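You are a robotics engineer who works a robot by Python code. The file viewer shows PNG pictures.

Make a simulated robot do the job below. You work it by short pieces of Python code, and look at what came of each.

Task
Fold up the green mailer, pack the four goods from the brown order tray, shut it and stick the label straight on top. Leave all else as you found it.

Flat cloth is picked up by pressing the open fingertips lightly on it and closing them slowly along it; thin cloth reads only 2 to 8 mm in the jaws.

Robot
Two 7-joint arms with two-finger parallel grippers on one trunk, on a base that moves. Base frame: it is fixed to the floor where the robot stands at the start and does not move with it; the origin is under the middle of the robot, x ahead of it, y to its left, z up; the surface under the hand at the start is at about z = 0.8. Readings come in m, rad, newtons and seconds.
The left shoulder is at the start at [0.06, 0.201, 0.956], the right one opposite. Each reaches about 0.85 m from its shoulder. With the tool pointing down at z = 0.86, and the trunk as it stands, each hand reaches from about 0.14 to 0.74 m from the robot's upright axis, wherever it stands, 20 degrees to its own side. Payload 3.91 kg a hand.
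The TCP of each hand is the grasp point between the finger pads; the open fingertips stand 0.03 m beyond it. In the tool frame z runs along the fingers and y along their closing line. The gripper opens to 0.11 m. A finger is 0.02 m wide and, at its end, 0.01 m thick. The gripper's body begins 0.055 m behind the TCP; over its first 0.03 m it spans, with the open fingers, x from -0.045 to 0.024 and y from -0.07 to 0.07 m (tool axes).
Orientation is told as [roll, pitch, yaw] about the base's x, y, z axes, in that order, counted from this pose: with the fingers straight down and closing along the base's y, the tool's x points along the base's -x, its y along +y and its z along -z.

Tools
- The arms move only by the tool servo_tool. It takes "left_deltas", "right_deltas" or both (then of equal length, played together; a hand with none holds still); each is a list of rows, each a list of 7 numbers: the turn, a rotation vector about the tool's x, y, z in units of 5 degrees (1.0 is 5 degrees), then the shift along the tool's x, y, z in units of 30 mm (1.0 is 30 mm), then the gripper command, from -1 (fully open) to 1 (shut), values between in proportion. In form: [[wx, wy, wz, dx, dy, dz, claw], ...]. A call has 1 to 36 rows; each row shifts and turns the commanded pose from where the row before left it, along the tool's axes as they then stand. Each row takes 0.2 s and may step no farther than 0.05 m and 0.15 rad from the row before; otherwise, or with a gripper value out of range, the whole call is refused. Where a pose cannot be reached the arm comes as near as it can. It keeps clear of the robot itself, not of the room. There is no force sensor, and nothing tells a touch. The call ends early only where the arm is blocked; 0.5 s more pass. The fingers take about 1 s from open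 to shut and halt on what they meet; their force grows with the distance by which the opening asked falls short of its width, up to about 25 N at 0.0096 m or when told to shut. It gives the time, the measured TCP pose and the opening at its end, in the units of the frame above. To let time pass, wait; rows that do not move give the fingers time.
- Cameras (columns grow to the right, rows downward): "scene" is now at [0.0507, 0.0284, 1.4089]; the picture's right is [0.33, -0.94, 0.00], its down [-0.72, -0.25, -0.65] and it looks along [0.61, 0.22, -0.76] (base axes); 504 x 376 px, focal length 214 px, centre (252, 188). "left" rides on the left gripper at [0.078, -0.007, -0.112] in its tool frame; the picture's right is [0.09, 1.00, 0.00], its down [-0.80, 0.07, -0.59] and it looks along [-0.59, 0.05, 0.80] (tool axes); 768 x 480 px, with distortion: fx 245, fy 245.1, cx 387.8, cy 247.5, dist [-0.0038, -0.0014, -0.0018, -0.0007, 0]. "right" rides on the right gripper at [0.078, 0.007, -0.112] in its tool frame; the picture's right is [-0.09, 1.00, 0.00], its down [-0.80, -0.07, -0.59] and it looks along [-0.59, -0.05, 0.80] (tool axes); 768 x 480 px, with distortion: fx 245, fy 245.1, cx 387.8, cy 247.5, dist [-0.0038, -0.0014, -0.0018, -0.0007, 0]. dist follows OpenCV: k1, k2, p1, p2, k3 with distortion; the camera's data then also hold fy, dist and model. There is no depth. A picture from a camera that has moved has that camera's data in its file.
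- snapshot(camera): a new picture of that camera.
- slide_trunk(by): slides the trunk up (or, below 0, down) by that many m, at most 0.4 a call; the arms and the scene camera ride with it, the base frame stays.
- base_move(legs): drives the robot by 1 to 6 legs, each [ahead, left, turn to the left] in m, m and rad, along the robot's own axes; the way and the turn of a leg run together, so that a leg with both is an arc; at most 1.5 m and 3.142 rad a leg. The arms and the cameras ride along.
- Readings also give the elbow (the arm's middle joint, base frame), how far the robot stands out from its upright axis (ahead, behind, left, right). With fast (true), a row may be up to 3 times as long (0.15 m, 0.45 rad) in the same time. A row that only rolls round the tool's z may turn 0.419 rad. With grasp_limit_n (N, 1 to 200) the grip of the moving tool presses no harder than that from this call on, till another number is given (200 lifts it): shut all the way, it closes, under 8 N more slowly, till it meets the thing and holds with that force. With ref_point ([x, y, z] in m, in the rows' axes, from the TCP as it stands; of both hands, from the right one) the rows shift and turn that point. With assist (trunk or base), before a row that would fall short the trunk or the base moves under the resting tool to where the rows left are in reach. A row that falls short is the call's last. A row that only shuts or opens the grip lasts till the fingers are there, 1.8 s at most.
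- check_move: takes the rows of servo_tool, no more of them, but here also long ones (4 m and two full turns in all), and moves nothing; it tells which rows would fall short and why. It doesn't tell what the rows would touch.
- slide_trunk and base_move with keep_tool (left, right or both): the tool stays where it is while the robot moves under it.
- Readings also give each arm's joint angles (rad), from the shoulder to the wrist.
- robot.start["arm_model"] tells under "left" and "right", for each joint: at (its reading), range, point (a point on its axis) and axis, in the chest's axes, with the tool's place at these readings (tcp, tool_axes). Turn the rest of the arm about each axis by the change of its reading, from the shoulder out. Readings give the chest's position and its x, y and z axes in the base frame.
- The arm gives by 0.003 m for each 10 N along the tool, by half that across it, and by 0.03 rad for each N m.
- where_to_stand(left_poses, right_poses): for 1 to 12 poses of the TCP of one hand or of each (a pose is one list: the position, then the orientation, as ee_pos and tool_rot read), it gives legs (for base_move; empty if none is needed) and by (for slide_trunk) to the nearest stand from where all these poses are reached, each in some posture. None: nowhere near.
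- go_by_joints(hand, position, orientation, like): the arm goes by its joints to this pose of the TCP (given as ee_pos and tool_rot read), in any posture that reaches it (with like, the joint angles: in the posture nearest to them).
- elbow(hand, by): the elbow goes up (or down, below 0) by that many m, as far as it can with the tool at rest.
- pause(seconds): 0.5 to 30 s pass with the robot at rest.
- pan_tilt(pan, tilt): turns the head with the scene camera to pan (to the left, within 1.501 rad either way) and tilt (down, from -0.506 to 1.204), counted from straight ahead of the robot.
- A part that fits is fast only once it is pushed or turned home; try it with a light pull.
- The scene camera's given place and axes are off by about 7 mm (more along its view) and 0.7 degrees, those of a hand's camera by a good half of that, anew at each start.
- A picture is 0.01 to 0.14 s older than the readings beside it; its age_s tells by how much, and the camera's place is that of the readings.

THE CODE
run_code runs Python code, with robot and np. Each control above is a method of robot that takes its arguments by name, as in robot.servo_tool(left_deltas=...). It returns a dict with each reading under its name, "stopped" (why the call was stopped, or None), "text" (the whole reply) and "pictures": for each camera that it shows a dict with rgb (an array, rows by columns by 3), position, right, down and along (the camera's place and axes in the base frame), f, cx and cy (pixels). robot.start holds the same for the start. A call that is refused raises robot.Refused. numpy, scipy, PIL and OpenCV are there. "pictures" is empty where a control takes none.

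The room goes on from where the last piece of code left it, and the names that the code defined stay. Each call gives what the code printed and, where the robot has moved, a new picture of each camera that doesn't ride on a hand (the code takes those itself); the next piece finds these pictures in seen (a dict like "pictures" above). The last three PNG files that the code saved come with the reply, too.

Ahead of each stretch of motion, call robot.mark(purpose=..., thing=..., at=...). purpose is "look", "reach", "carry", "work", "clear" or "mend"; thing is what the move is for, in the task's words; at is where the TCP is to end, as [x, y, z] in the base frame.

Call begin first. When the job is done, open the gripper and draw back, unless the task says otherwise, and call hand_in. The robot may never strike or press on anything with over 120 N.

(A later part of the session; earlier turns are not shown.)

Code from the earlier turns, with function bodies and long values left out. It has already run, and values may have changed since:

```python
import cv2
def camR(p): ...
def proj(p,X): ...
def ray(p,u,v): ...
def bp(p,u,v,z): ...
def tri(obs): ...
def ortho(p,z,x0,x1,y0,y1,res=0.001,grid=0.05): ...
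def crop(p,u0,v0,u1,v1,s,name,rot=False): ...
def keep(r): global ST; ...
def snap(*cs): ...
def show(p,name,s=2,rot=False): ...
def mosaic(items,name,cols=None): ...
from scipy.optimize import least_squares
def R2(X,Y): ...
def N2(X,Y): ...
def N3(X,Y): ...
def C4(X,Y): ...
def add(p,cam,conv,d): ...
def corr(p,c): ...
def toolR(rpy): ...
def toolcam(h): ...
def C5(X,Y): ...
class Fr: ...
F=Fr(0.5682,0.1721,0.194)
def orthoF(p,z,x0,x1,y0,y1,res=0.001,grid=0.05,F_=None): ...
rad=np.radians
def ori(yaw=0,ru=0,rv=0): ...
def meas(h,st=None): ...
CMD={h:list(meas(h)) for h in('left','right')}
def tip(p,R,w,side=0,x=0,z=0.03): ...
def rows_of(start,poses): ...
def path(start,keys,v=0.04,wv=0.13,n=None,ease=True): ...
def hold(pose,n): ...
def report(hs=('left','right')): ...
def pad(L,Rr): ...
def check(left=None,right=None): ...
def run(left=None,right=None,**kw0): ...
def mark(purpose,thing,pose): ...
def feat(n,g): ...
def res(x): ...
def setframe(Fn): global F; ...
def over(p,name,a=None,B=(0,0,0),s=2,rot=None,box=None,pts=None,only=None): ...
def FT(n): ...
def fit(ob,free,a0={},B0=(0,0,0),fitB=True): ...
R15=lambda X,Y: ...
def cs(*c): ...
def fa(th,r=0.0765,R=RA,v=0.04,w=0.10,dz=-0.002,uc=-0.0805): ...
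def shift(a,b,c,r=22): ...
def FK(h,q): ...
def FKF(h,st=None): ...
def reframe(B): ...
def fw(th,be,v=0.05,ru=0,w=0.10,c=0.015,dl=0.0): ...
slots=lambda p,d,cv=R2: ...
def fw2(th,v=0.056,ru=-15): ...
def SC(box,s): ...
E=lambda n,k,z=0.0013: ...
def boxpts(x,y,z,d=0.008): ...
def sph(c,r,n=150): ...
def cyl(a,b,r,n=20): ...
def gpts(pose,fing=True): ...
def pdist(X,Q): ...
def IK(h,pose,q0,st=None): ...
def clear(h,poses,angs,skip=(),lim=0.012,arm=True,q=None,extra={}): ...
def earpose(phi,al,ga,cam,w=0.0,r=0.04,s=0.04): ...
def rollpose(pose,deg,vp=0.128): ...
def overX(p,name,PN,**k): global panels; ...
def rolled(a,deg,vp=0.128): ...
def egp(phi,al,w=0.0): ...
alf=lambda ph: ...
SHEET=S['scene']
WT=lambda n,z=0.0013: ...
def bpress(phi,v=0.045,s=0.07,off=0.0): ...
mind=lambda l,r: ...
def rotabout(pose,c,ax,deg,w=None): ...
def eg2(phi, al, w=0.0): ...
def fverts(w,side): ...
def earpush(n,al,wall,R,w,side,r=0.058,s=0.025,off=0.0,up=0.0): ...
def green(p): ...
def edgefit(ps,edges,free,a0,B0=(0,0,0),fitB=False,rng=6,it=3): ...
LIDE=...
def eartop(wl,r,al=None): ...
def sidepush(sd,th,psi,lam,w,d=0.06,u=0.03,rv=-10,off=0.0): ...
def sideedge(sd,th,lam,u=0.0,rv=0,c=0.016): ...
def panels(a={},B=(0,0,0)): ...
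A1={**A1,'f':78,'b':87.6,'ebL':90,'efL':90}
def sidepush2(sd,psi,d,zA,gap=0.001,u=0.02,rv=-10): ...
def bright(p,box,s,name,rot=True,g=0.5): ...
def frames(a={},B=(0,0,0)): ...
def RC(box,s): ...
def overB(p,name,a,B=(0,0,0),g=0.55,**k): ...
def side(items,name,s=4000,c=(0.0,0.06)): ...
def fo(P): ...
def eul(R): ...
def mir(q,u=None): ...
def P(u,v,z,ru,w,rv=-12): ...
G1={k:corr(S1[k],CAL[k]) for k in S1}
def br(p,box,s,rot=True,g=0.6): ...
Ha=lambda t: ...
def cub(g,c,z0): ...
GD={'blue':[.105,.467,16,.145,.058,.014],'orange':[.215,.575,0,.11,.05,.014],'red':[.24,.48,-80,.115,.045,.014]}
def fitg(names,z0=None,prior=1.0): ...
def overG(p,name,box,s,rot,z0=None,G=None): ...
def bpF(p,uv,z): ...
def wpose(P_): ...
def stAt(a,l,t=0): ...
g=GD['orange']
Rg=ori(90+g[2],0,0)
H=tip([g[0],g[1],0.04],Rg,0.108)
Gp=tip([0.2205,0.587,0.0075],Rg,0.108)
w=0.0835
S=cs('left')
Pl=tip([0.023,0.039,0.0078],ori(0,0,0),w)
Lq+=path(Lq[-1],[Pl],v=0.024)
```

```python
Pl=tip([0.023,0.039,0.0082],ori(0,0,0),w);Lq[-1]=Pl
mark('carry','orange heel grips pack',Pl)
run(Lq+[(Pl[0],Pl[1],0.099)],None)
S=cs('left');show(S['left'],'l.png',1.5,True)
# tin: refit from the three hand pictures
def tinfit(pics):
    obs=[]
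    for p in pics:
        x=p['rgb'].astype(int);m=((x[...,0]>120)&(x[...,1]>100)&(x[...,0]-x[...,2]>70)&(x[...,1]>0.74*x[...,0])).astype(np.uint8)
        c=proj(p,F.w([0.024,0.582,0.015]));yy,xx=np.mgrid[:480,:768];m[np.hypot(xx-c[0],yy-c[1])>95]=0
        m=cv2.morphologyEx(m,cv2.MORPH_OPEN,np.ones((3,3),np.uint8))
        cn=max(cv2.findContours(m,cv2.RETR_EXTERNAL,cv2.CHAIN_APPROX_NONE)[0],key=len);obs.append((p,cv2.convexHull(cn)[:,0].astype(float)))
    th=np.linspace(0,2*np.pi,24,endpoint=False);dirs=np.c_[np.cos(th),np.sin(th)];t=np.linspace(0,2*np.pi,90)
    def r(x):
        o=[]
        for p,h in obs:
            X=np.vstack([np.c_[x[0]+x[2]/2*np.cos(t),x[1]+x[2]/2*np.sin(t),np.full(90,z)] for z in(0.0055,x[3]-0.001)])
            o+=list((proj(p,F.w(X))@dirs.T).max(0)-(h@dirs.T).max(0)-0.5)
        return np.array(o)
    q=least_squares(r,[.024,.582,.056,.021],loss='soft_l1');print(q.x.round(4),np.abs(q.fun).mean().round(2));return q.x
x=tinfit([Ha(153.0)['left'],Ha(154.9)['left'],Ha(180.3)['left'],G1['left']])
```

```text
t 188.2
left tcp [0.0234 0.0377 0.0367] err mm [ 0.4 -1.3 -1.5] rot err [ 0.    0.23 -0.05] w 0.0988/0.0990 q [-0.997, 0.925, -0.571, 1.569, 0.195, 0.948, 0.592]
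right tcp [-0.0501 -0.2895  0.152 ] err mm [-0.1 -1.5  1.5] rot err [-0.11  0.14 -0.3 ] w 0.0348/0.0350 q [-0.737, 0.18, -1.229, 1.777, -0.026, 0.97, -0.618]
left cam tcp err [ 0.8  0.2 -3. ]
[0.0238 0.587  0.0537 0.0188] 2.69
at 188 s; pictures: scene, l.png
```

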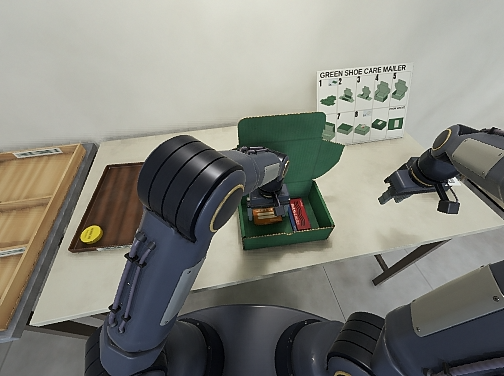

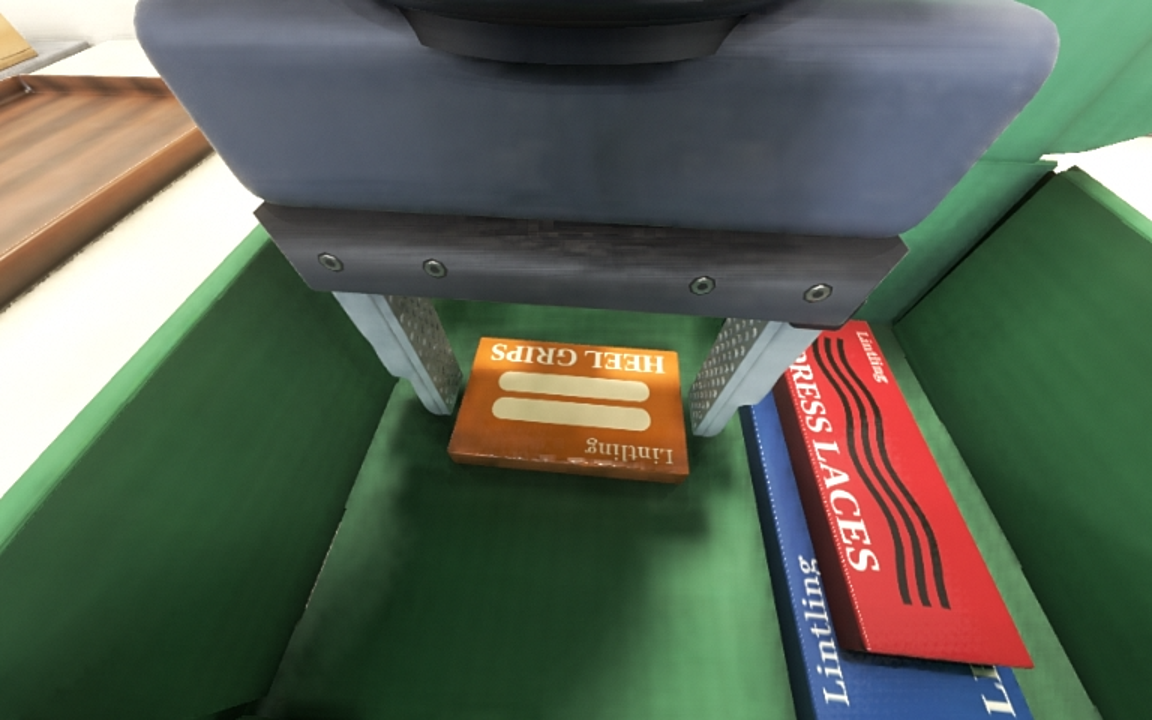

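```python
p=S['left']
print('orange front',[bpF(p,R15(*q),0.003).round(4) for q in((452,462),(686,482))],'blue front',bpF(p,R15(1033,668),0.026).round(4))
GD['tin']=[0.025,0.584,0.055,0.016]
g=GD['tin'];Rg=ori(45,0,0)
H=tip([g[0],g[1],0.042],Rg,0.068)
Lq=path(CMD['left'],[tip([0.02,0.04,0.085],ori(0,0,0),0.099),tip([0.008,0.075,0.112],ori(0,0,0),0.099),tip([0.0,0.22,0.116],ori(10,0,0),0.085),tip([0.012,0.43,0.1],ori(32,0,0),0.072),tip([0.022,0.56,0.07],ori(43,0,0),0.068),H],v=0.044)
clear('left',Lq,A1,lim=0.015,arm=False);check(Lq,None)
mark('reach','yellow dubbin tin',tip([g[0],g[1],0.009],Rg,0.068))
run(Lq,None)
S=cs('left','scene');overG(S['left'],'l.png',(0,0,768,480),2,True,G={k:GD[k] for k in('tin',)})
```

```text
orange front [array([-0.0058,  0.0843,  0.003 ]), array([-0.0051, -0.0067,  0.003 ])] blue front [-0.0506 -0.083   0.026 ]
0 [0.023 0.039 0.068]  | f+/iL 15
1 [0.021 0.039 0.096]  | 
2 [0.019 0.042 0.122]  | 
3 [0.008 0.073 0.142]  | 
4 [0.005 0.107 0.144]  | 
5 [0.002 0.147 0.145]  | 
6 [0.    0.19  0.146]  | 
7 [0.    0.234 0.146]  | 
8 [0.001 0.277 0.144]  | 
9 [0.004 0.32  0.142]  | 
10 [0.007 0.362 0.138]  | 
11 [0.01  0.404 0.133]  | 
12 [0.013 0.443 0.128]  | 
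13 [0.016 0.482 0.123]  | 
14 [0.018 0.517 0.115]  | 
15 [0.021 0.547 0.106]  | 
16 [0.023 0.568 0.093]  | 
17 [0.025 0.584 0.072]  | 
18 rows every row is in reach
t 192.4
left tcp [0.0261 0.5836 0.0745] err mm [ 1.1 -0.4  2.5] rot err [ 0.12  0.04 -0.07] w 0.0685/0.0680 q [-0.155, 0.415, -1.054, 1.689, 0.145, 0.974, 0.045]
right tcp [-0.0499 -0.2886  0.1517] err mm [ 0.1 -0.6  1.2] rot err [-0.22  0.14 -0.33] w 0.0348/0.0350 q [-0.735, 0.182, -1.227, 1.777, -0.023, 0.969, -0.62]
left cam tcp err [1.6 0.4 0.4]
at 192 s; pictures: scene, l.png
```

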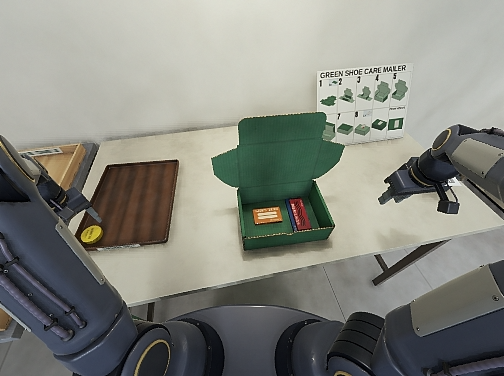

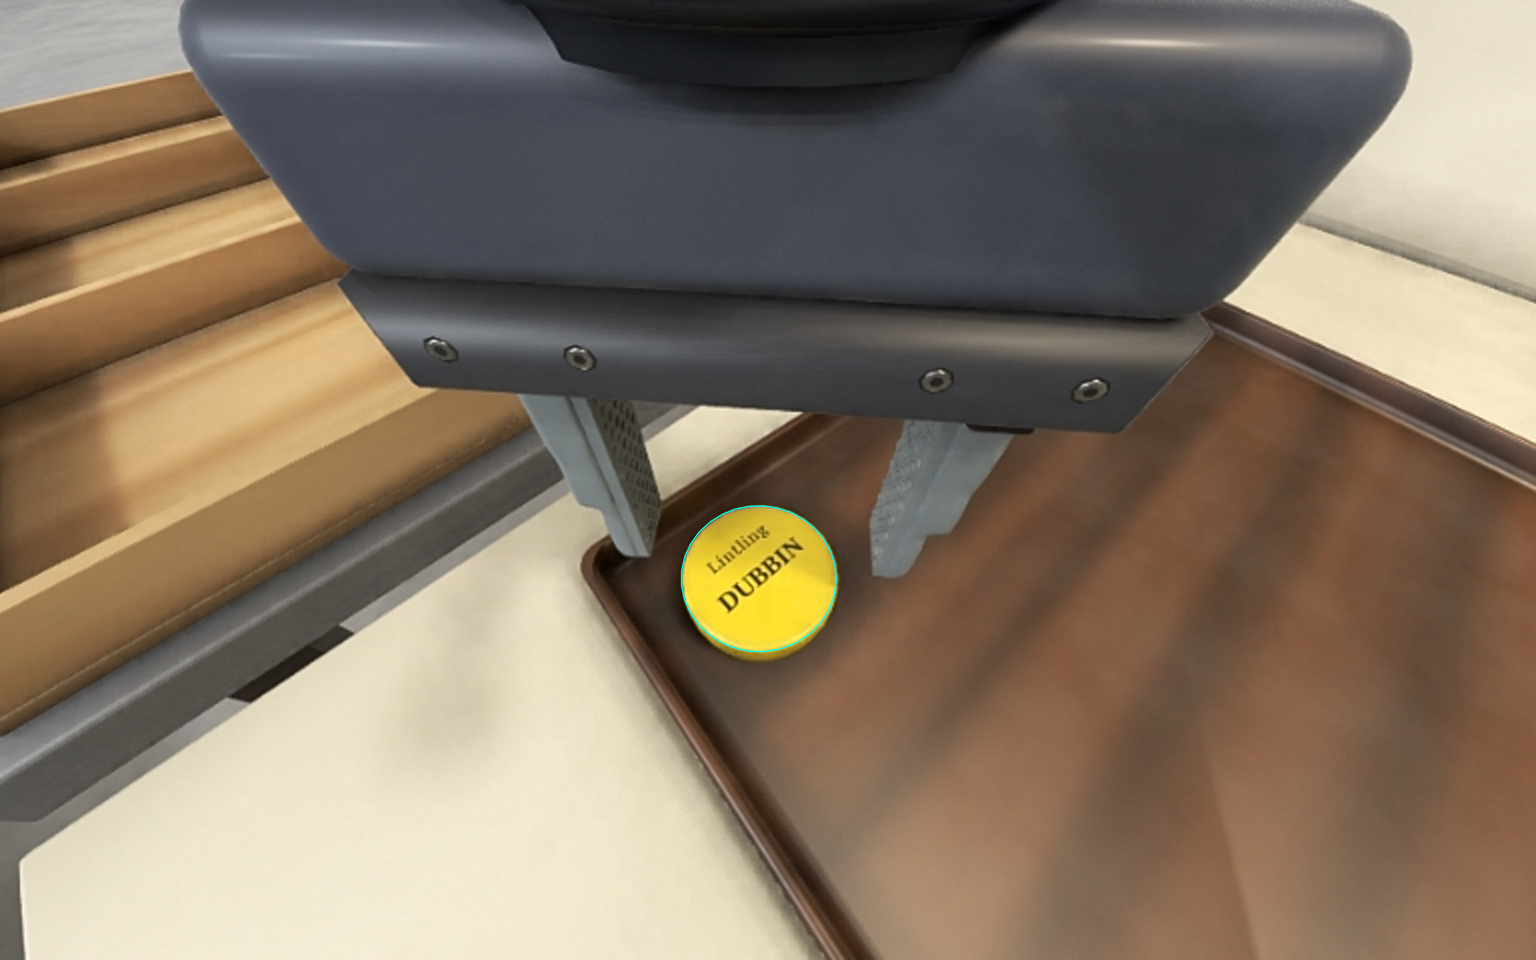

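```python
p=S['left']
Gp=tip([0.025,0.584,0.0095],Rg,0.066)
pts=[Gp[0]+Rg@[x,s*y,0.03] for x in(-.01,.01) for y in(0.033,0.043) for s in(1,-1)]
print(np.round(pts,4))
over(p,'l.png',None,s=7,box=(320,120,490,260),pts=pts+[q+[0,0,0.01] for q in pts])
```

```text
[[ 0.0087  0.6144  0.0095]
 [ 0.0554  0.5677  0.0095]
 [ 0.0017  0.6215  0.0095]
 [ 0.0625  0.5607  0.0095]
 [-0.0054  0.6003  0.0095]
 [ 0.0413  0.5536  0.0095]
 [-0.0125  0.6073  0.0095]
 [ 0.0483  0.5465  0.0095]]
at 192 s; pictures: l.png
```

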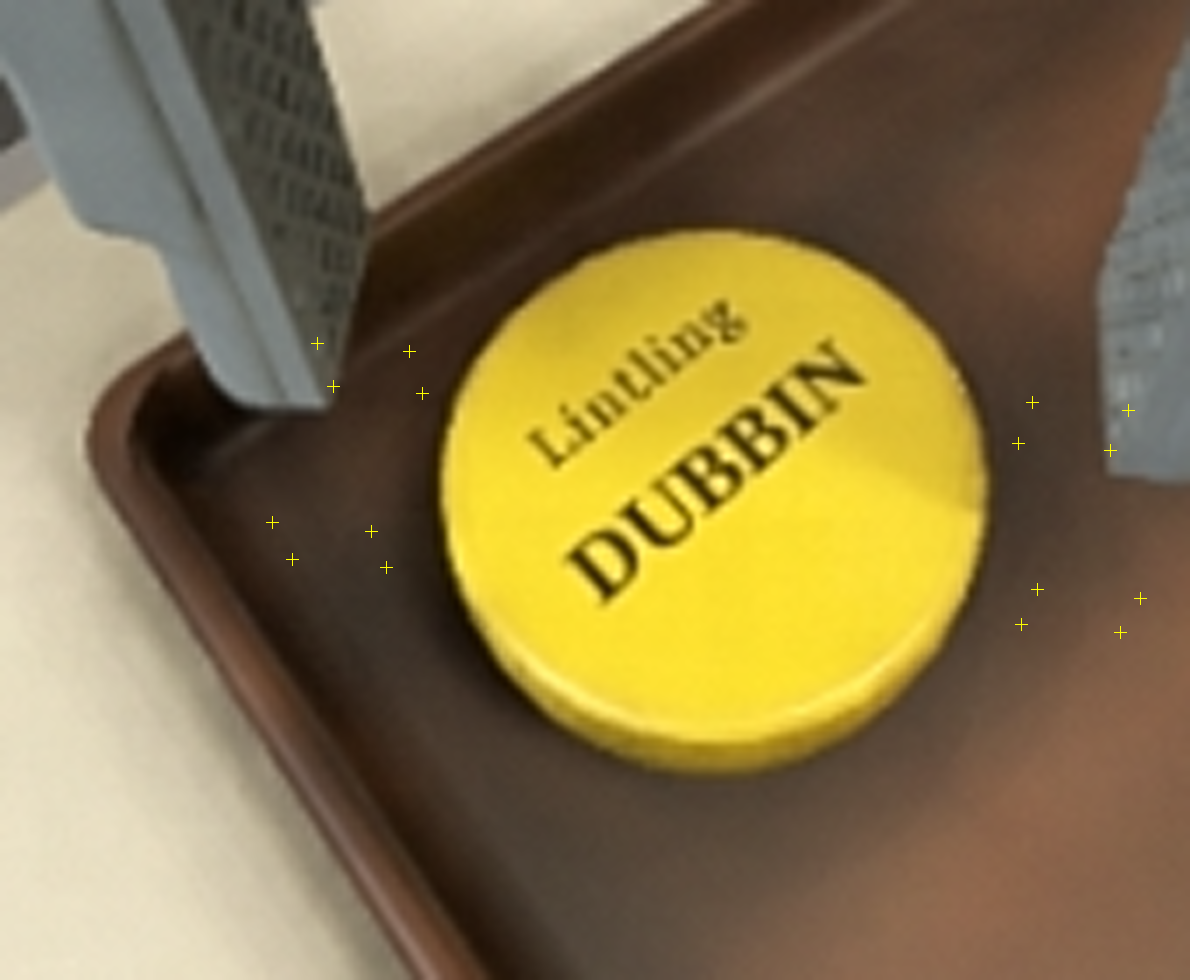

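```python
Gp=tip([0.024,0.5835,0.0082],Rg,0.065);w=0.0485
run(path(CMD['left'],[Gp],v=0.016)+[(Gp[0],Rg,w)],None)
S=cs('left');overG(S['left'],'l.png',(0,0,768,480),1.5,True,G={k:GD[k] for k in('tin',)})
Pl=tip([-0.039,0.042,0.0092],ori(0,0,0),w)
Lq=path(CMD['left'],[tip([0.024,0.576,0.045],ori(45,0,0),w),tip([0.015,0.5,0.09],ori(39,0,0),w),tip([-0.005,0.35,0.112],ori(24,0,0),w),tip([-0.025,0.2,0.116],ori(8,0,0),w),tip([-0.035,0.085,0.112],ori(0,0,0),w),tip([-0.038,0.044,0.082],ori(0,0,0),w)],v=0.042)
Lq+=path(Lq[-1],[Pl],v=0.024)
clear('left',Lq[-9:],A1,lim=0.015,arm=False);check(Lq,None)
```

```text
t 194.1
left tcp [0.025  0.5851 0.0398] err mm [1.  1.6 1.6] rot err [ 0.12  0.2  -0.07] w 0.0543/0.0485 q [-0.075, 0.475, -0.998, 1.724, 0.199, 0.887, 0.0]
right tcp [-0.0498 -0.2885  0.1517] err mm [ 0.2 -0.5  1.2] rot err [-0.22  0.14 -0.33] w 0.0348/0.0350 q [-0.733, 0.182, -1.227, 1.777, -0.023, 0.97, -0.62]
left cam tcp err [ 2.2  0.3 -0.7]
0 [-0.033  0.111  0.144]  | 
1 [-0.035  0.084  0.142]  | 
2 [-0.037  0.062  0.13 ]  | 
3 [-0.038  0.044  0.112]  | 
4 [-0.038  0.044  0.1  ]  | 
5 [-0.038  0.043  0.084]  | 
6 [-0.039  0.043  0.067]  | 
7 [-0.039  0.042  0.051]  | 
8 [-0.039  0.042  0.039]  | rail/iL 12, rail/pL 12, f+/table 9, f-/table 9
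23 rows every row is in reach
at 194 s; pictures: scene, l.png
```

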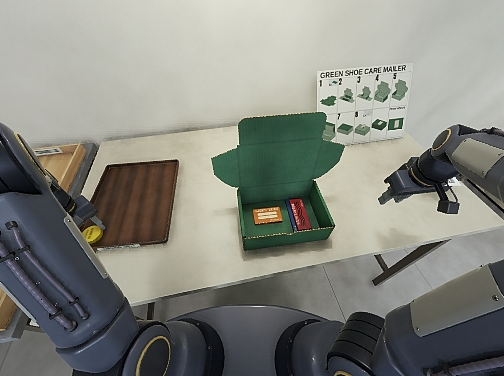

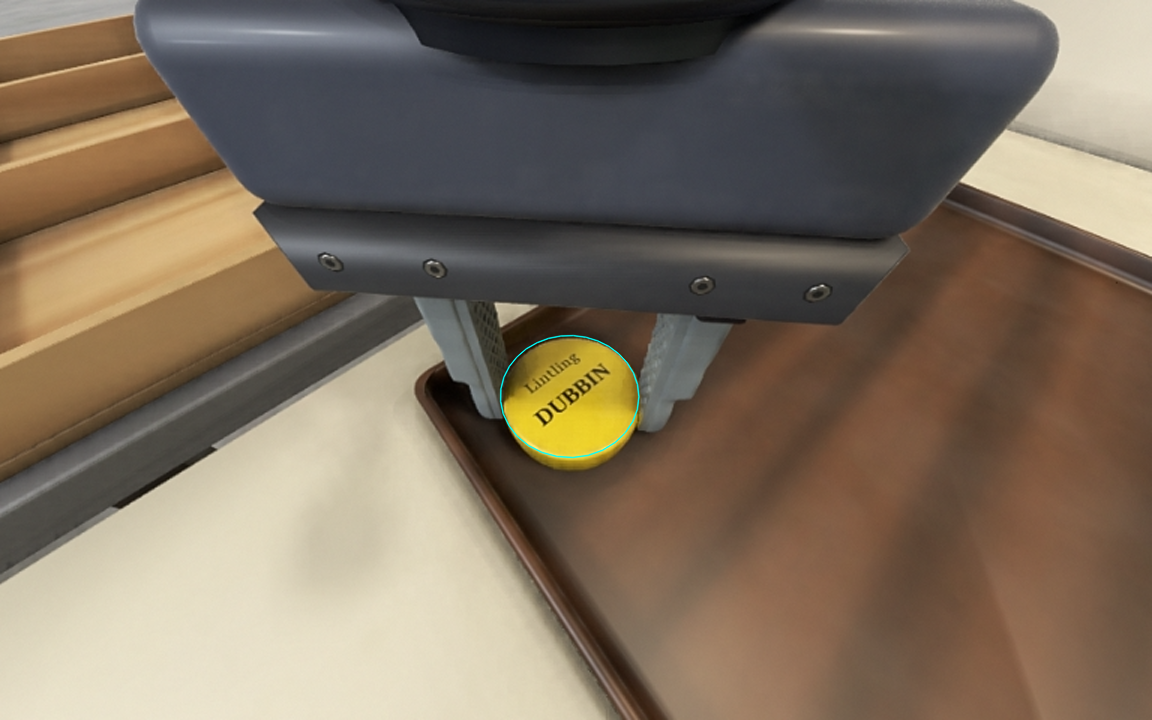

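```python
mark('carry','yellow dubbin tin',Pl)
run(Lq+[(Pl[0],Pl[1],0.068)],None)
S=cs('left','right','scene');show(S['left'],'l.png',1.5,True)
crop(G1['scene'],300,65,435,160,10,'s.png')
print(SHEET if not isinstance(SHEET,(dict,np.ndarray)) else type(SHEET))
```

```text
t 199.4
left tcp [-0.0393  0.0431  0.0374] err mm [-0.3  1.1 -1.8] rot err [0.06 0.23 0.24] w 0.0686/0.0680 q [-1.147, 0.852, -0.597, 1.759, 0.218, 0.873, 0.656]
right tcp [-0.0507 -0.2886  0.151 ] err mm [-0.7 -0.6  0.5] rot err [-0.11  0.14 -0.3 ] w 0.0348/0.0350 q [-0.737, 0.182, -1.229, 1.777, -0.024, 0.972, -0.618]
left cam tcp err [ 0.3  1.7 -2.5]
right cam tcp err [ 0.3 -1.2 -0.8]
<class 'dict'>
at 199 s; pictures: scene, l.png, s.png
```

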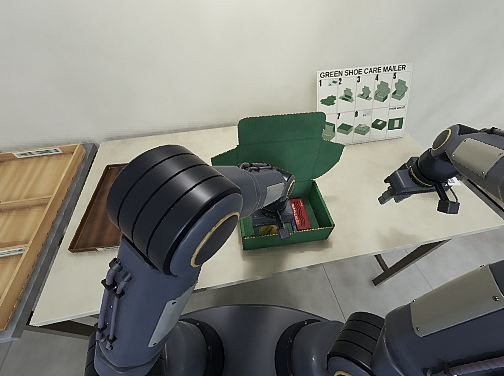

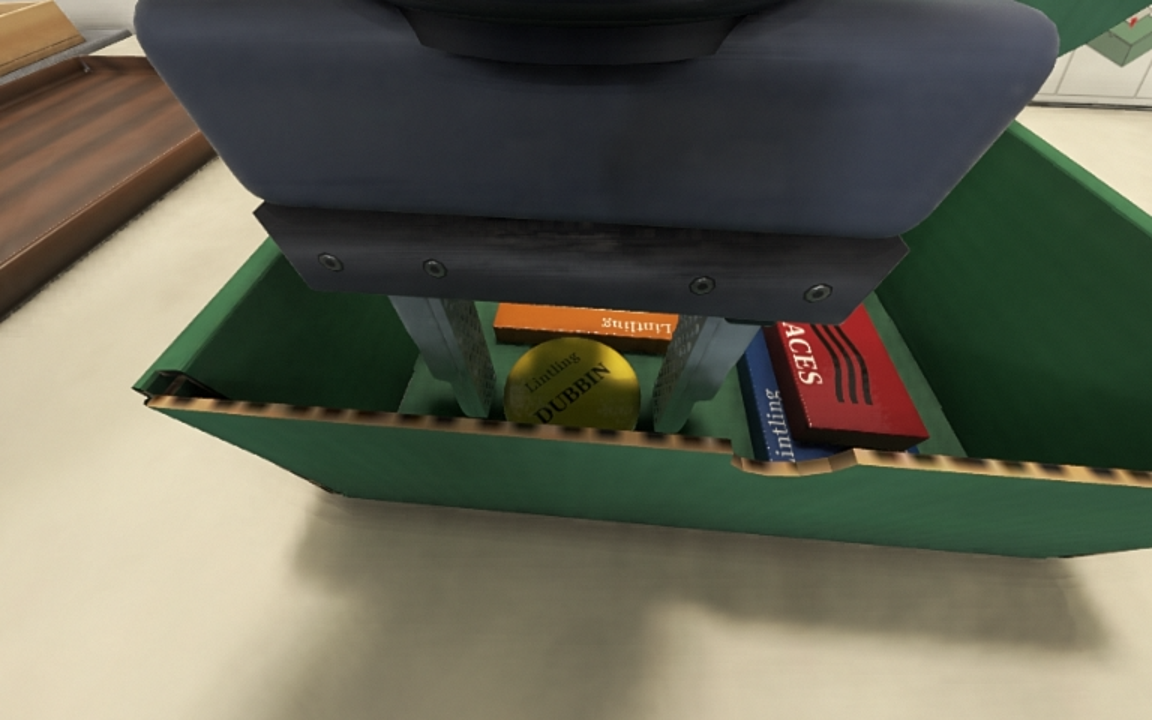

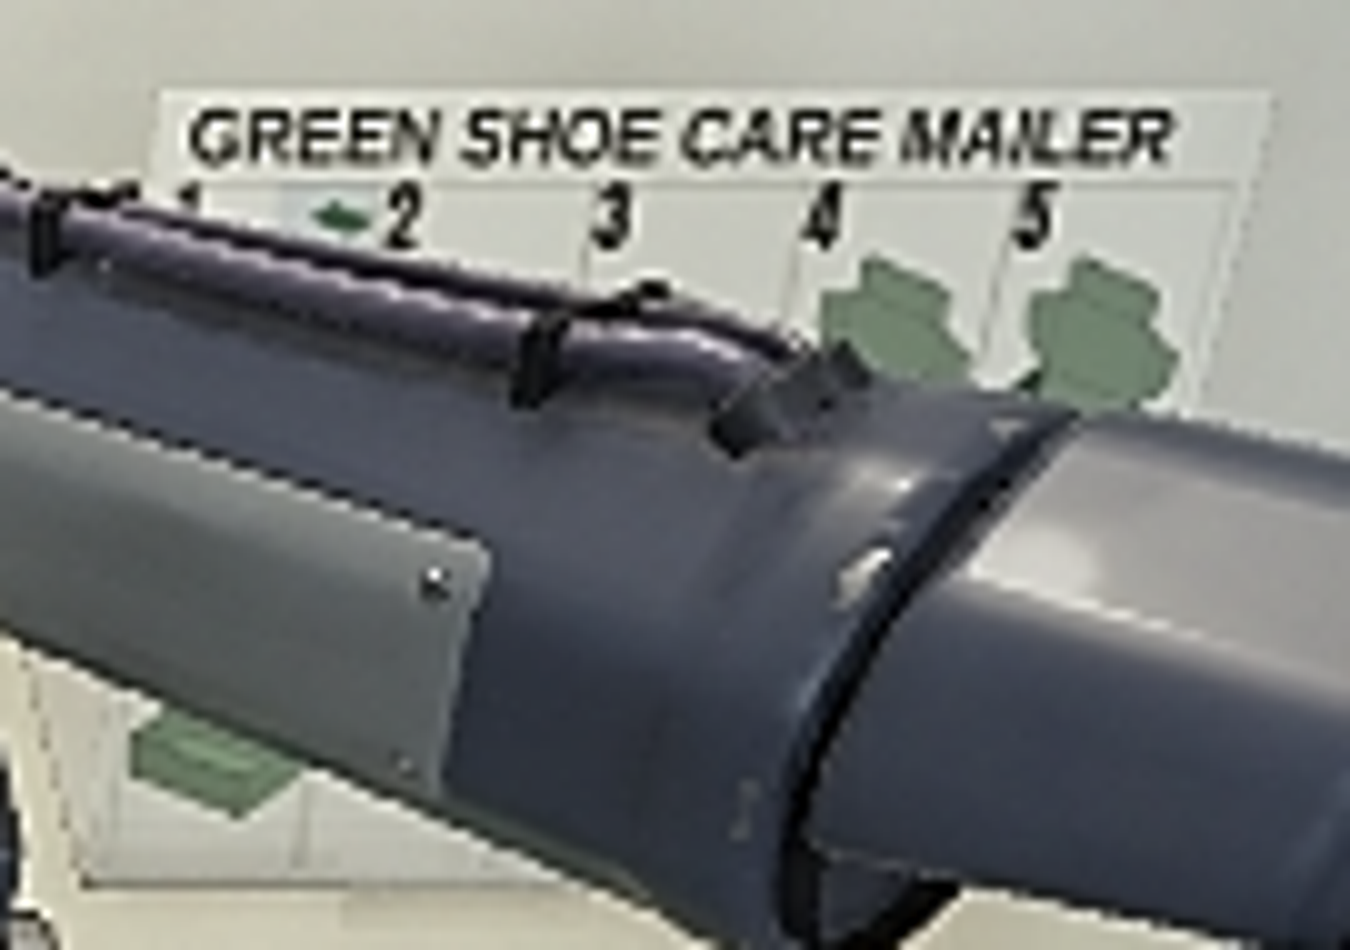

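```python
print(LIDE if len(str(LIDE))<1500 else len(LIDE))
A1.update({'f':88,'b':86.5})
def lidT(a,B=(0,0,0)): return frames(a,B)['lid']
def lidR(a,sd,beta,lam=0):
    "hand in the lid's plane, pointing inward and beta toward the hinge; camera on the hinge side; tool y along the lid normal"
    T=lidT(a);es,ev,en=T[:3,0],T[:3,1],T[:3,2]
    inw=-sd*ev*np.cos(rad(lam))+en*np.sin(rad(lam))
    z=inw*np.cos(rad(beta))-es*np.sin(rad(beta));x=-inw*np.sin(rad(beta))-es*np.cos(rad(beta))
    return np.c_[x,np.cross(z,x),z]
def wingpush(a,sd,om,d,s,w,beta=30,lam=0,shut=False):
    "front finger's tip on the wing's outer face"
    n='wL' if sd>0 else 'wR';T=frames({**a,n:om})[n];R=lidR(a,sd,beta,lam);en=lidT(a)[:3,2]
    side=0 if shut else int(np.sign(R[:,1]@en));N=T[:3,2]
    c=(T@[0.1675+s,sd*(0.117+d),0.0013,1])[:3];V=fverts(w,side)@R.T
    k=np.exp((V@N-(V@N).max())/0.002);cv=(V*k[:,None]).sum(0)/k.sum();p=c-cv
    return (p-N*(((V+p-c)@N).max()+0.0015),R,w)
def sandw(a,sd,d,s,w=0.0,th=0.007,beta=30):
    T=lidT(a);R=lidR(a,sd,beta);return tip((T@[0.1675+s,sd*(0.117-d),0.0013-0.0015+th/2,1])[:3],R,w)
st=stAt(0.016,-0.19,0.17);print(F.l(st['chest position']).round(3))
ks=[wingpush(A1,-1,om,0.06,0.108,0.066) for om in(0,30,60,90,120)]+[sandw({**A1,'lid':l},-1,0.038,0.108) for l in(0,20,40,60,75)]
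q=np.array(ST['right_joint angles'])
for k in path(CMD['right'],[ks[0]],v=0.1,wv=0.4)+ks:
    q,e,pts=IK('right',k,q,st);print(k[0].round(3),eul(k[1]),q.round(2),round(e,1),'elbow',pts[3].round(2),'wrist',pts[5].round(2))
```

```text
[('flap', (0.406, -0.09), (0.406, 0.09)), ('wL', (0.241, 0.19), (0.299, 0.19)), ('wL', (0.299, 0.19), (0.322, 0.117)), ('wR', (0.241, -0.19), (0.299, -0.19)), ('wR', (0.299, -0.19), (0.322, -0.117)), ('wL', (0.208, 0.171), (0.241, 0.19))]
[-0.409 -0.039  0.157]
[-0.04  -0.284  0.153] [  3.  -13.7   4.4] [-0.79 -0.11 -0.7   2.09 -0.48  0.97  0.25] 0.0 elbow [-0.37 -0.38  0.46] wrist [-0.09 -0.29  0.35]
[-0.029 -0.279  0.157] [  6.7 -15.3   9.6] [-0.72 -0.1  -0.67  2.07 -0.39  0.92  0.08] 0.0 elbow [-0.36 -0.38  0.46] wrist [-0.08 -0.3   0.35]
[-0.016 -0.273  0.16 ] [ 11.1 -16.8  15.7] [-0.64 -0.07 -0.63  2.04 -0.26  0.87 -0.13] 0.0 elbow [-0.36 -0.37  0.47] wrist [-0.08 -0.31  0.35]
[-0.002 -0.267  0.164] [ 16.1 -17.8  22.6] [-0.55 -0.03 -0.6   2.01 -0.11  0.84 -0.37] 0.0 elbow [-0.35 -0.36  0.47] wrist [-0.07 -0.32  0.35]
[ 0.013 -0.26   0.169] [ 21.6 -18.3  30.1] [-0.45  0.01 -0.55  1.96  0.07  0.84 -0.63] 0.0 elbow [-0.34 -0.35  0.47] wrist [-0.05 -0.33  0.35]
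[ 0.029 -0.253  0.173] [ 27.4 -18.1  38. ] [-0.33  0.07 -0.49  1.91  0.25  0.88 -0.89] 0.0 elbow [-0.32 -0.35  0.48] wrist [-0.04 -0.34  0.35]
[ 0.045 -0.245  0.178] [ 33.2 -17.1  45.9] [-0.22  0.13 -0.42  1.84  0.4   0.94 -1.12] 0.0 elbow [-0.3  -0.34  0.47] wrist [-0.02 -0.35  0.34]
[ 0.061 -0.238  0.183] [ 38.8 -15.4  53.7] [-0.11  0.2  -0.34  1.77  0.51  1.02 -1.31] 0.0 elbow [-0.27 -0.34  0.47] wrist [ 0.01 -0.36  0.34]
[ 0.077 -0.231  0.187] [ 43.9 -13.   61. ] [-0.03  0.27 -0.27  1.68  0.59  1.11 -1.46] 0.0 elbow [-0.25 -0.35  0.46] wrist [ 0.03 -0.37  0.33]
[ 0.092 -0.224  0.191] [ 48.4 -10.1  67.7] [ 0.04  0.34 -0.21  1.59  0.64  1.19 -1.58] 0.0 elbow [-0.23 -0.35  0.45] wrist [ 0.06 -0.38  0.33]
[ 0.106 -0.218  0.196] [52.3 -7.  73.7] [ 0.09  0.42 -0.15  1.5   0.67  1.28 -1.67] 0.0 elbow [-0.21 -0.35  0.44] wrist [ 0.08 -0.38  0.32]
[ 0.119 -0.212  0.199] [55.5 -3.9 78.9] [ 0.13  0.49 -0.1   1.4   0.69  1.36 -1.74] 0.0 elbow [-0.18 -0.36  0.43] wrist [ 0.1  -0.38  0.32]
[ 0.13  -0.207  0.202] [58.  -0.9 83.3] [ 0.16  0.55 -0.07  1.31  0.7   1.44 -1.79] 0.0 elbow [-0.17 -0.36  0.42] wrist [ 0.13 -0.38  0.31]
[ 0.14  -0.203  0.205] [60.   1.7 87. ] [ 0.17  0.61 -0.04  1.22  0.7   1.5  -1.83] 0.0 elbow [-0.15 -0.36  0.41] wrist [ 0.15 -0.38  0.31]
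[ 0.14  -0.203  0.205] [60.   1.7 87. ] [ 0.17  0.61 -0.03  1.22  0.7   1.5  -1.83] 0.0 elbow [-0.15 -0.36  0.4 ] wrist [ 0.15 -0.38  0.31]
[ 0.109 -0.2    0.2  ] [60.   1.7 87. ] [ 0.18  0.53 -0.03  1.38  0.7   1.45 -1.88] 0.0 elbow [-0.17 -0.36  0.42] wrist [ 0.12 -0.38  0.3 ]
[ 0.086 -0.18   0.2  ] [60.   1.7 87. ] [ 0.16  0.46 -0.02  1.5   0.71  1.38 -1.89] 0.0 elbow [-0.19 -0.36  0.43] wrist [ 0.09 -0.36  0.3 ]
[ 0.073 -0.149  0.201] [60.   1.7 87. ] [ 0.11  0.43  0.    1.58  0.72  1.3  -1.87] 0.0 elbow [-0.2  -0.35  0.44] wrist [ 0.08 -0.33  0.3 ]
[ 0.077 -0.12   0.201] [60.   1.7 87. ] [ 0.05  0.45  0.02  1.59  0.74  1.24 -1.84] 0.0 elbow [-0.19 -0.35  0.44] wrist [ 0.08 -0.3   0.3 ]
[ 0.094 -0.105  0.208] [60.   1.7 87. ] [ 0.02  0.5   0.02  1.51  0.73  1.24 -1.79] 0.0 elbow [-0.18 -0.34  0.43] wrist [ 0.1  -0.28  0.31]
[ 0.052 -0.105  0.203] [ 61.   -8.2 104.4] [ 0.05  0.31  0.06  1.83  0.85  0.99 -2.23] 0.0 elbow [-0.24 -0.35  0.46] wrist [ 0.02 -0.28  0.3 ]
[ 0.014 -0.105  0.183] [ 65.1 -17.3 122.7] [ 0.11  0.2   0.08  2.12  1.15  0.82 -2.86] 0.0 elbow [-0.27 -0.36  0.46] wrist [-0.05 -0.28  0.27]
[-0.015 -0.105  0.151] [ 72.3 -24.6 142.6] [ 1.25  0.77  1.44  2.35  0.68  0.13 -3.  ] 0.0 elbow [-0.26 -0.53  0.31] wrist [-0.1  -0.28  0.21]
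[-0.029 -0.105  0.122] [ 79.6 -28.3 158.9] [ 1.31  1.1   1.41  2.45  0.18 -0.07 -3.  ] 0.0 elbow [-0.26 -0.56  0.2 ] wrist [-0.13 -0.28  0.15]
at 199 s; pictures: none, as the robot has not moved
```

```python
def lidR(a,sd,beta,lam=0,cam=1):
    "hand in the lid's plane, pointing inward and beta toward the hinge; cam=1: camera on the flap side; tool y along the lid normal"
    T=lidT(a);es,ev,en=T[:3,0],T[:3,1],T[:3,2]
    inw=-sd*ev*np.cos(rad(lam))+en*np.sin(rad(lam))
    z=inw*np.cos(rad(beta))-es*np.sin(rad(beta));x=cam*(inw*np.sin(rad(beta))+es*np.cos(rad(beta)))
    return np.c_[x,np.cross(z,x),z]
def pushpt(a,pn,xy,R,w,side=0):
    "fingertip (side 0: both, shut) on the outer face of a panel"
    T=frames(a)[pn];N=T[:3,2];c=(T@[xy[0],xy[1],0.0013,1])[:3];V=fverts(w,side)@R.T
    k=np.exp((V@N-(V@N).max())/0.003);cv=(V*k[:,None]).sum(0)/k.sum();p=c-cv
    return (p-N*(((V+p-c)@N).max()+0.0015),R,w)
for leg in((0.016,-0.19,0.17),(-0.005,-0.19,0.17)):
  st=stAt(*leg);print(F.l(st['chest position']).round(3))
  for beta in(25,):
    ks=[wingpush(A1,-1,om,0.06,0.108,0.066,beta) for om in(0,60,120)]+[sandw({**A1,'lid':l},-1,0.038,0.108,beta=beta) for l in(0,20,40,60,75)]
    q=np.array(ST['right_joint angles'])
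    for k in path(CMD['right'],[ks[0]],v=0.1,wv=0.4)[::3]+ks:
        q,e,pts=IK('right',k,q,st);print(k[0].round(3),q.round(2),round(e,1),'elbow',pts[3].round(2),'wrist',pts[5].round(2))
  print('left')
  RW=ori(-90,-45,0)
  ks=[pushpt({**A1,'wL':om},'wL',(0.1675+0.11,0.117+0.055),RW,0) for om in(0,50,105)]+[pushpt({**A1,'wL':105,'lid':l},'wL',(0.1675+0.115,0.117+0.05),RW,0) for l in(30,60)]
  ks+=[pushpt({**A1,'lid':l,'flap':f},'flap',(0.333+0.05,-0.04),ori(-90,0,rv),0) for l,f,rv in((60,0,0),(60,60,-5),(60,112,-25),(74,112,-25))]
  q=np.array(ST['left_joint angles'])
  for k in path(CMD['left'],[ks[0]],v=0.1,wv=0.4)[::3]+ks:
        q,e,pts=IK('left',k,q,st);print(k[0].round(3),q.round(2),round(e,1),'elbow',pts[3].round(2),'wrist',pts[5].round(2))
```

```text
[-0.409 -0.039  0.157]
[-0.042 -0.285  0.153] [-0.84 -0.07 -0.76  2.05 -0.45  1.03  0.35] 0.0 elbow [-0.36 -0.37  0.47] wrist [-0.08 -0.29  0.35]
[-0.012 -0.271  0.161] [-0.62  0.14 -0.69  1.84 -0.1   1.16  0.29] 0.0 elbow [-0.3  -0.33  0.48] wrist [-0.02 -0.31  0.36]
[ 0.025 -0.255  0.171] [-0.39  0.33 -0.59  1.6   0.2   1.38  0.39] 0.0 elbow [-0.24 -0.31  0.47] wrist [ 0.05 -0.33  0.36]
[ 0.065 -0.237  0.182] [-0.2   0.48 -0.5   1.4   0.47  1.57  0.62] 0.0 elbow [-0.19 -0.31  0.45] wrist [ 0.1  -0.36  0.34]
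[ 0.102 -0.221  0.193] [-0.06  0.59 -0.41  1.28  0.7   1.64  0.9 ] 0.0 elbow [-0.16 -0.32  0.43] wrist [ 0.13 -0.38  0.32]
[ 0.132 -0.208  0.201] [ 0.02  0.64 -0.34  1.24  0.88  1.62  1.13] 0.0 elbow [-0.14 -0.33  0.41] wrist [ 0.14 -0.39  0.3 ]
[ 0.139 -0.204  0.203] [ 0.05  0.64 -0.3   1.24  0.91  1.59  1.2 ] 0.0 elbow [-0.14 -0.34  0.41] wrist [ 0.14 -0.39  0.29]
[ 0.086 -0.18   0.198] [ 0.02  0.49 -0.26  1.52  0.88  1.47  1.13] 0.0 elbow [-0.18 -0.34  0.43] wrist [ 0.09 -0.37  0.28]
[ 0.076 -0.12   0.198] [-0.07  0.48 -0.19  1.61  0.91  1.31  1.17] 0.0 elbow [-0.19 -0.33  0.44] wrist [ 0.08 -0.31  0.28]
[ 0.094 -0.106  0.206] [-0.08  0.52 -0.16  1.54  0.9   1.3   1.22] 0.0 elbow [-0.18 -0.32  0.44] wrist [ 0.1  -0.29  0.29]
[ 0.052 -0.106  0.2  ] [-0.04  0.35 -0.11  1.83  0.99  1.09  0.78] 0.0 elbow [-0.23 -0.34  0.46] wrist [ 0.03 -0.29  0.28]
[ 0.015 -0.106  0.181] [ 0.02  0.25 -0.08  2.09  1.2   0.95  0.2 ] 0.0 elbow [-0.26 -0.35  0.46] wrist [-0.04 -0.29  0.25]
[-0.013 -0.106  0.15 ] [ 0.1   0.29 -0.07  2.3   1.5   0.97 -0.52] 0.0 elbow [-0.25 -0.36  0.46] wrist [-0.09 -0.29  0.2 ]
[-0.026 -0.106  0.122] [ 0.18  0.42 -0.08  2.38  1.65  1.1  -1.07] 0.0 elbow [-0.2  -0.36  0.44] wrist [-0.11 -0.29  0.15]
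left
[-0.032  0.05   0.048] [-0.9   0.56 -0.59  2.01 -0.    0.74  0.26] 0.0 elbow [-0.24  0.13  0.47] wrist [-0.04  0.06  0.25]
[-0.002  0.08   0.083] [-0.67  0.39 -0.47  1.98 -0.02  0.73 -0.17] 0.0 elbow [-0.26  0.2   0.48] wrist [-0.03  0.12  0.28]
[0.034 0.118 0.127] [-0.35  0.3  -0.31  1.85  0.17  0.85 -0.85] 0.0 elbow [-0.26  0.24  0.47] wrist [0.   0.2  0.31]
[0.07  0.156 0.171] [-0.08  0.35 -0.19  1.6   0.37  1.14 -1.44] 0.0 elbow [-0.24  0.27  0.46] wrist [0.04 0.27 0.34]
[0.099 0.186 0.206] [ 0.09  0.48 -0.1   1.3   0.45  1.45 -1.77] 0.0 elbow [-0.21  0.28  0.43] wrist [0.09 0.33 0.36]
[0.106 0.194 0.215] [ 0.13  0.52 -0.07  1.21  0.46  1.53 -1.84] 0.0 elbow [-0.19  0.29  0.43] wrist [0.11 0.34 0.36]
[0.063 0.182 0.212] [ 0.13  0.39 -0.06  1.42  0.45  1.45 -1.86] 0.0 elbow [-0.23  0.29  0.45] wrist [0.06 0.33 0.36]
[0.036 0.133 0.213] [ 0.05  0.3  -0.02  1.59  0.45  1.33 -1.8 ] 0.0 elbow [-0.26  0.28  0.46] wrist [0.04 0.28 0.36]
[-0.012  0.135  0.18 ] [ 0.09  0.21 -0.03  1.81  0.47  1.24 -1.9 ] 0.0 elbow [-0.29  0.28  0.47] wrist [-0.01  0.28  0.33]
[-0.038  0.135  0.122] [ 0.15  0.24 -0.05  1.98  0.49  1.09 -2.06] 0.0 elbow [-0.28  0.29  0.46] wrist [-0.04  0.28  0.27]
[-0.082 -0.04   0.236] [-0.79  0.34  0.05  1.64 -0.25  1.43 -0.69] 0.0 elbow [-0.28  0.2   0.48] wrist [-0.08 -0.04  0.44]
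[-0.105 -0.04   0.185] [-0.84  0.3   0.05  1.87 -0.32  1.21 -0.58] 0.0 elbow [-0.29  0.2   0.49] wrist [-0.12 -0.04  0.39]
[-0.082 -0.04   0.151] [-0.96  0.3  -0.    2.08 -0.72  0.9  -0.23] 0.0 elbow [-0.3   0.2   0.49] wrist [-0.17 -0.04  0.34]
[-0.088 -0.04   0.114] [-0.97  0.36 -0.03  2.16 -0.8   0.79 -0.11] 0.0 elbow [-0.29  0.18  0.49] wrist [-0.17 -0.04  0.3 ]
[-0.43  -0.036  0.157]
[-0.042 -0.285  0.153] [-0.91  0.02 -0.89  1.99 -0.37  1.01  0.26] 0.0 elbow [-0.36 -0.35  0.48] wrist [-0.08 -0.29  0.35]
[-0.012 -0.271  0.161] [-0.64  0.22 -0.76  1.77 -0.03  1.17  0.22] 0.0 elbow [-0.3  -0.31  0.48] wrist [-0.02 -0.31  0.36]
[ 0.025 -0.255  0.171] [-0.4   0.4  -0.64  1.52  0.25  1.41  0.35] 0.0 elbow [-0.24 -0.29  0.47] wrist [ 0.05 -0.33  0.36]
[ 0.065 -0.237  0.182] [-0.19  0.55 -0.53  1.31  0.51  1.61  0.61] 0.0 elbow [-0.19 -0.3   0.44] wrist [ 0.1  -0.36  0.34]
[ 0.102 -0.221  0.193] [-0.06  0.65 -0.43  1.18  0.74  1.69  0.91] 0.0 elbow [-0.16 -0.31  0.41] wrist [ 0.13 -0.38  0.32]
[ 0.132 -0.208  0.201] [ 0.02  0.7  -0.35  1.13  0.91  1.66  1.16] 0.0 elbow [-0.14 -0.32  0.4 ] wrist [ 0.14 -0.39  0.3 ]
[ 0.139 -0.204  0.203] [ 0.06  0.71 -0.3   1.13  0.93  1.63  1.23] 0.0 elbow [-0.14 -0.33  0.39] wrist [ 0.14 -0.39  0.29]
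[ 0.086 -0.18   0.198] [ 0.02  0.55 -0.27  1.43  0.89  1.5   1.15] 0.0 elbow [-0.19 -0.33  0.43] wrist [ 0.09 -0.37  0.28]
[ 0.076 -0.12   0.198] [-0.07  0.53 -0.2   1.53  0.91  1.35  1.19] 0.0 elbow [-0.19 -0.32  0.43] wrist [ 0.08 -0.31  0.28]
[ 0.094 -0.106  0.206] [-0.07  0.57 -0.17  1.45  0.91  1.34  1.24] 0.0 elbow [-0.18 -0.32  0.43] wrist [ 0.1  -0.29  0.29]
[ 0.052 -0.106  0.2  ] [-0.04  0.4  -0.12  1.75  0.98  1.11  0.8 ] 0.0 elbow [-0.23 -0.33  0.45] wrist [ 0.03 -0.29  0.28]
[ 0.015 -0.106  0.181] [ 0.02  0.3  -0.08  2.02  1.19  0.97  0.23] 0.0 elbow [-0.26 -0.35  0.46] wrist [-0.04 -0.29  0.25]
[-0.013 -0.106  0.15 ] [ 0.11  0.33 -0.07  2.23  1.47  0.98 -0.48] 0.0 elbow [-0.25 -0.35  0.45] wrist [-0.09 -0.29  0.2 ]
[-0.026 -0.106  0.122] [ 0.18  0.45 -0.06  2.31  1.64  1.09 -1.02] 0.0 elbow [-0.22 -0.36  0.43] wrist [-0.11 -0.29  0.15]
left
[-0.032  0.05   0.048] [-0.86  0.6  -0.58  1.93  0.02  0.77  0.23] 0.0 elbow [-0.25  0.13  0.47] wrist [-0.04  0.06  0.25]
[-0.002  0.08   0.083] [-0.63  0.44 -0.44  1.91 -0.    0.75 -0.19] 0.0 elbow [-0.26  0.19  0.47] wrist [-0.03  0.12  0.28]
[0.034 0.118 0.127] [-0.32  0.36 -0.27  1.78  0.17  0.87 -0.85] 0.0 elbow [-0.27  0.24  0.47] wrist [0.   0.2  0.31]
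[0.07  0.156 0.171] [-0.04  0.41 -0.14  1.52  0.35  1.15 -1.41] 0.0 elbow [-0.25  0.27  0.45] wrist [0.04 0.27 0.34]
[0.099 0.186 0.206] [ 0.12  0.54 -0.05  1.21  0.43  1.46 -1.73] 0.0 elbow [-0.21  0.29  0.42] wrist [0.09 0.33 0.36]
[0.106 0.194 0.215] [ 0.15  0.58 -0.02  1.11  0.44  1.55 -1.8 ] 0.0 elbow [-0.2   0.29  0.41] wrist [0.11 0.34 0.36]
[0.063 0.182 0.212] [ 0.14  0.45 -0.02  1.34  0.44  1.46 -1.83] 0.0 elbow [-0.24  0.29  0.44] wrist [0.06 0.33 0.36]
[0.036 0.133 0.213] [ 0.07  0.36  0.01  1.51  0.44  1.34 -1.77] 0.0 elbow [-0.26  0.29  0.45] wrist [0.04 0.28 0.36]
[-0.012  0.135  0.18 ] [ 0.1   0.27 -0.    1.75  0.46  1.24 -1.88] 0.0 elbow [-0.29  0.29  0.46] wrist [-0.01  0.28  0.33]
[-0.038  0.135  0.122] [ 0.16  0.29 -0.01  1.92  0.49  1.09 -2.03] 0.0 elbow [-0.29  0.29  0.46] wrist [-0.04  0.28  0.27]
[-0.082 -0.04   0.236] [-0.78  0.39  0.03  1.58 -0.25  1.44 -0.73] 0.0 elbow [-0.29  0.19  0.48] wrist [-0.08 -0.04  0.44]
[-0.105 -0.04   0.185] [-0.83  0.35  0.02  1.81 -0.32  1.21 -0.62] 0.0 elbow [-0.3   0.2   0.48] wrist [-0.12 -0.04  0.39]
[-0.082 -0.04   0.151] [-0.95  0.34 -0.04  2.03 -0.71  0.88 -0.28] 0.0 elbow [-0.31  0.19  0.49] wrist [-0.17 -0.04  0.34]
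[-0.088 -0.04   0.114] [-0.95  0.4  -0.06  2.1  -0.79  0.77 -0.17] 0.0 elbow [-0.3   0.17  0.49] wrist [-0.17 -0.04  0.3 ]
at 199 s; pictures: none, as the robot has not moved
```

```python
mark('reach','green mailer: the wings of the lid',CMD['right'])
before={h:meas(h) for h in CMD}
r=keep(robot.base_move(legs=[[-0.005,-0.19,0.17]],keep_tool='both'))
print(r['stopped'],r['time'],r['robot x, y, heading'],F.l(r['robot x, y, heading'][:2]+[0]).round(3));report()
S=cs('left','right','scene')
a,B=edgefit([S['scene'],S['right']],LIDE,['b','lid'],{**A1,'lid':0},fitB=False)
over(S['scene'],'s.png',a,(0,0,0),6,box=(165,100,345,260));over(S['left'],'l.png',a,(0,0,0),2);over(S['right'],'r.png',a,(0,0,0),2)
```

```text
None 203.8 [0.0996, 0.0796, 0.163] [-0.415 -0.035 -0.8  ]
left tcp [-0.0379  0.0422  0.037 ] err mm [ 1.1  0.2 -2.2] rot err [ 0.17  0.17 -0.28] w 0.0686/0.0680 q [-0.958, 0.632, -0.642, 1.984, 0.052, 0.768, 0.316]
right tcp [-0.0505 -0.2883  0.1523] err mm [-0.5 -0.3  1.8] rot err [-0.11  0.08 -0.3 ] w 0.0348/0.0350 q [-1.047, -0.148, -0.909, 2.089, -0.579, 1.047, 0.403]
left cam tcp err [ 1.8  2.  -3. ]
right cam tcp err [ 0.4 -0.1 -0.4]
{'b': 83.8, 'lid': 4.0} [0. 0. 0.] n 31 rms 0.76
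at 204 s; pictures: scene, s.png, l.png, r.png
```

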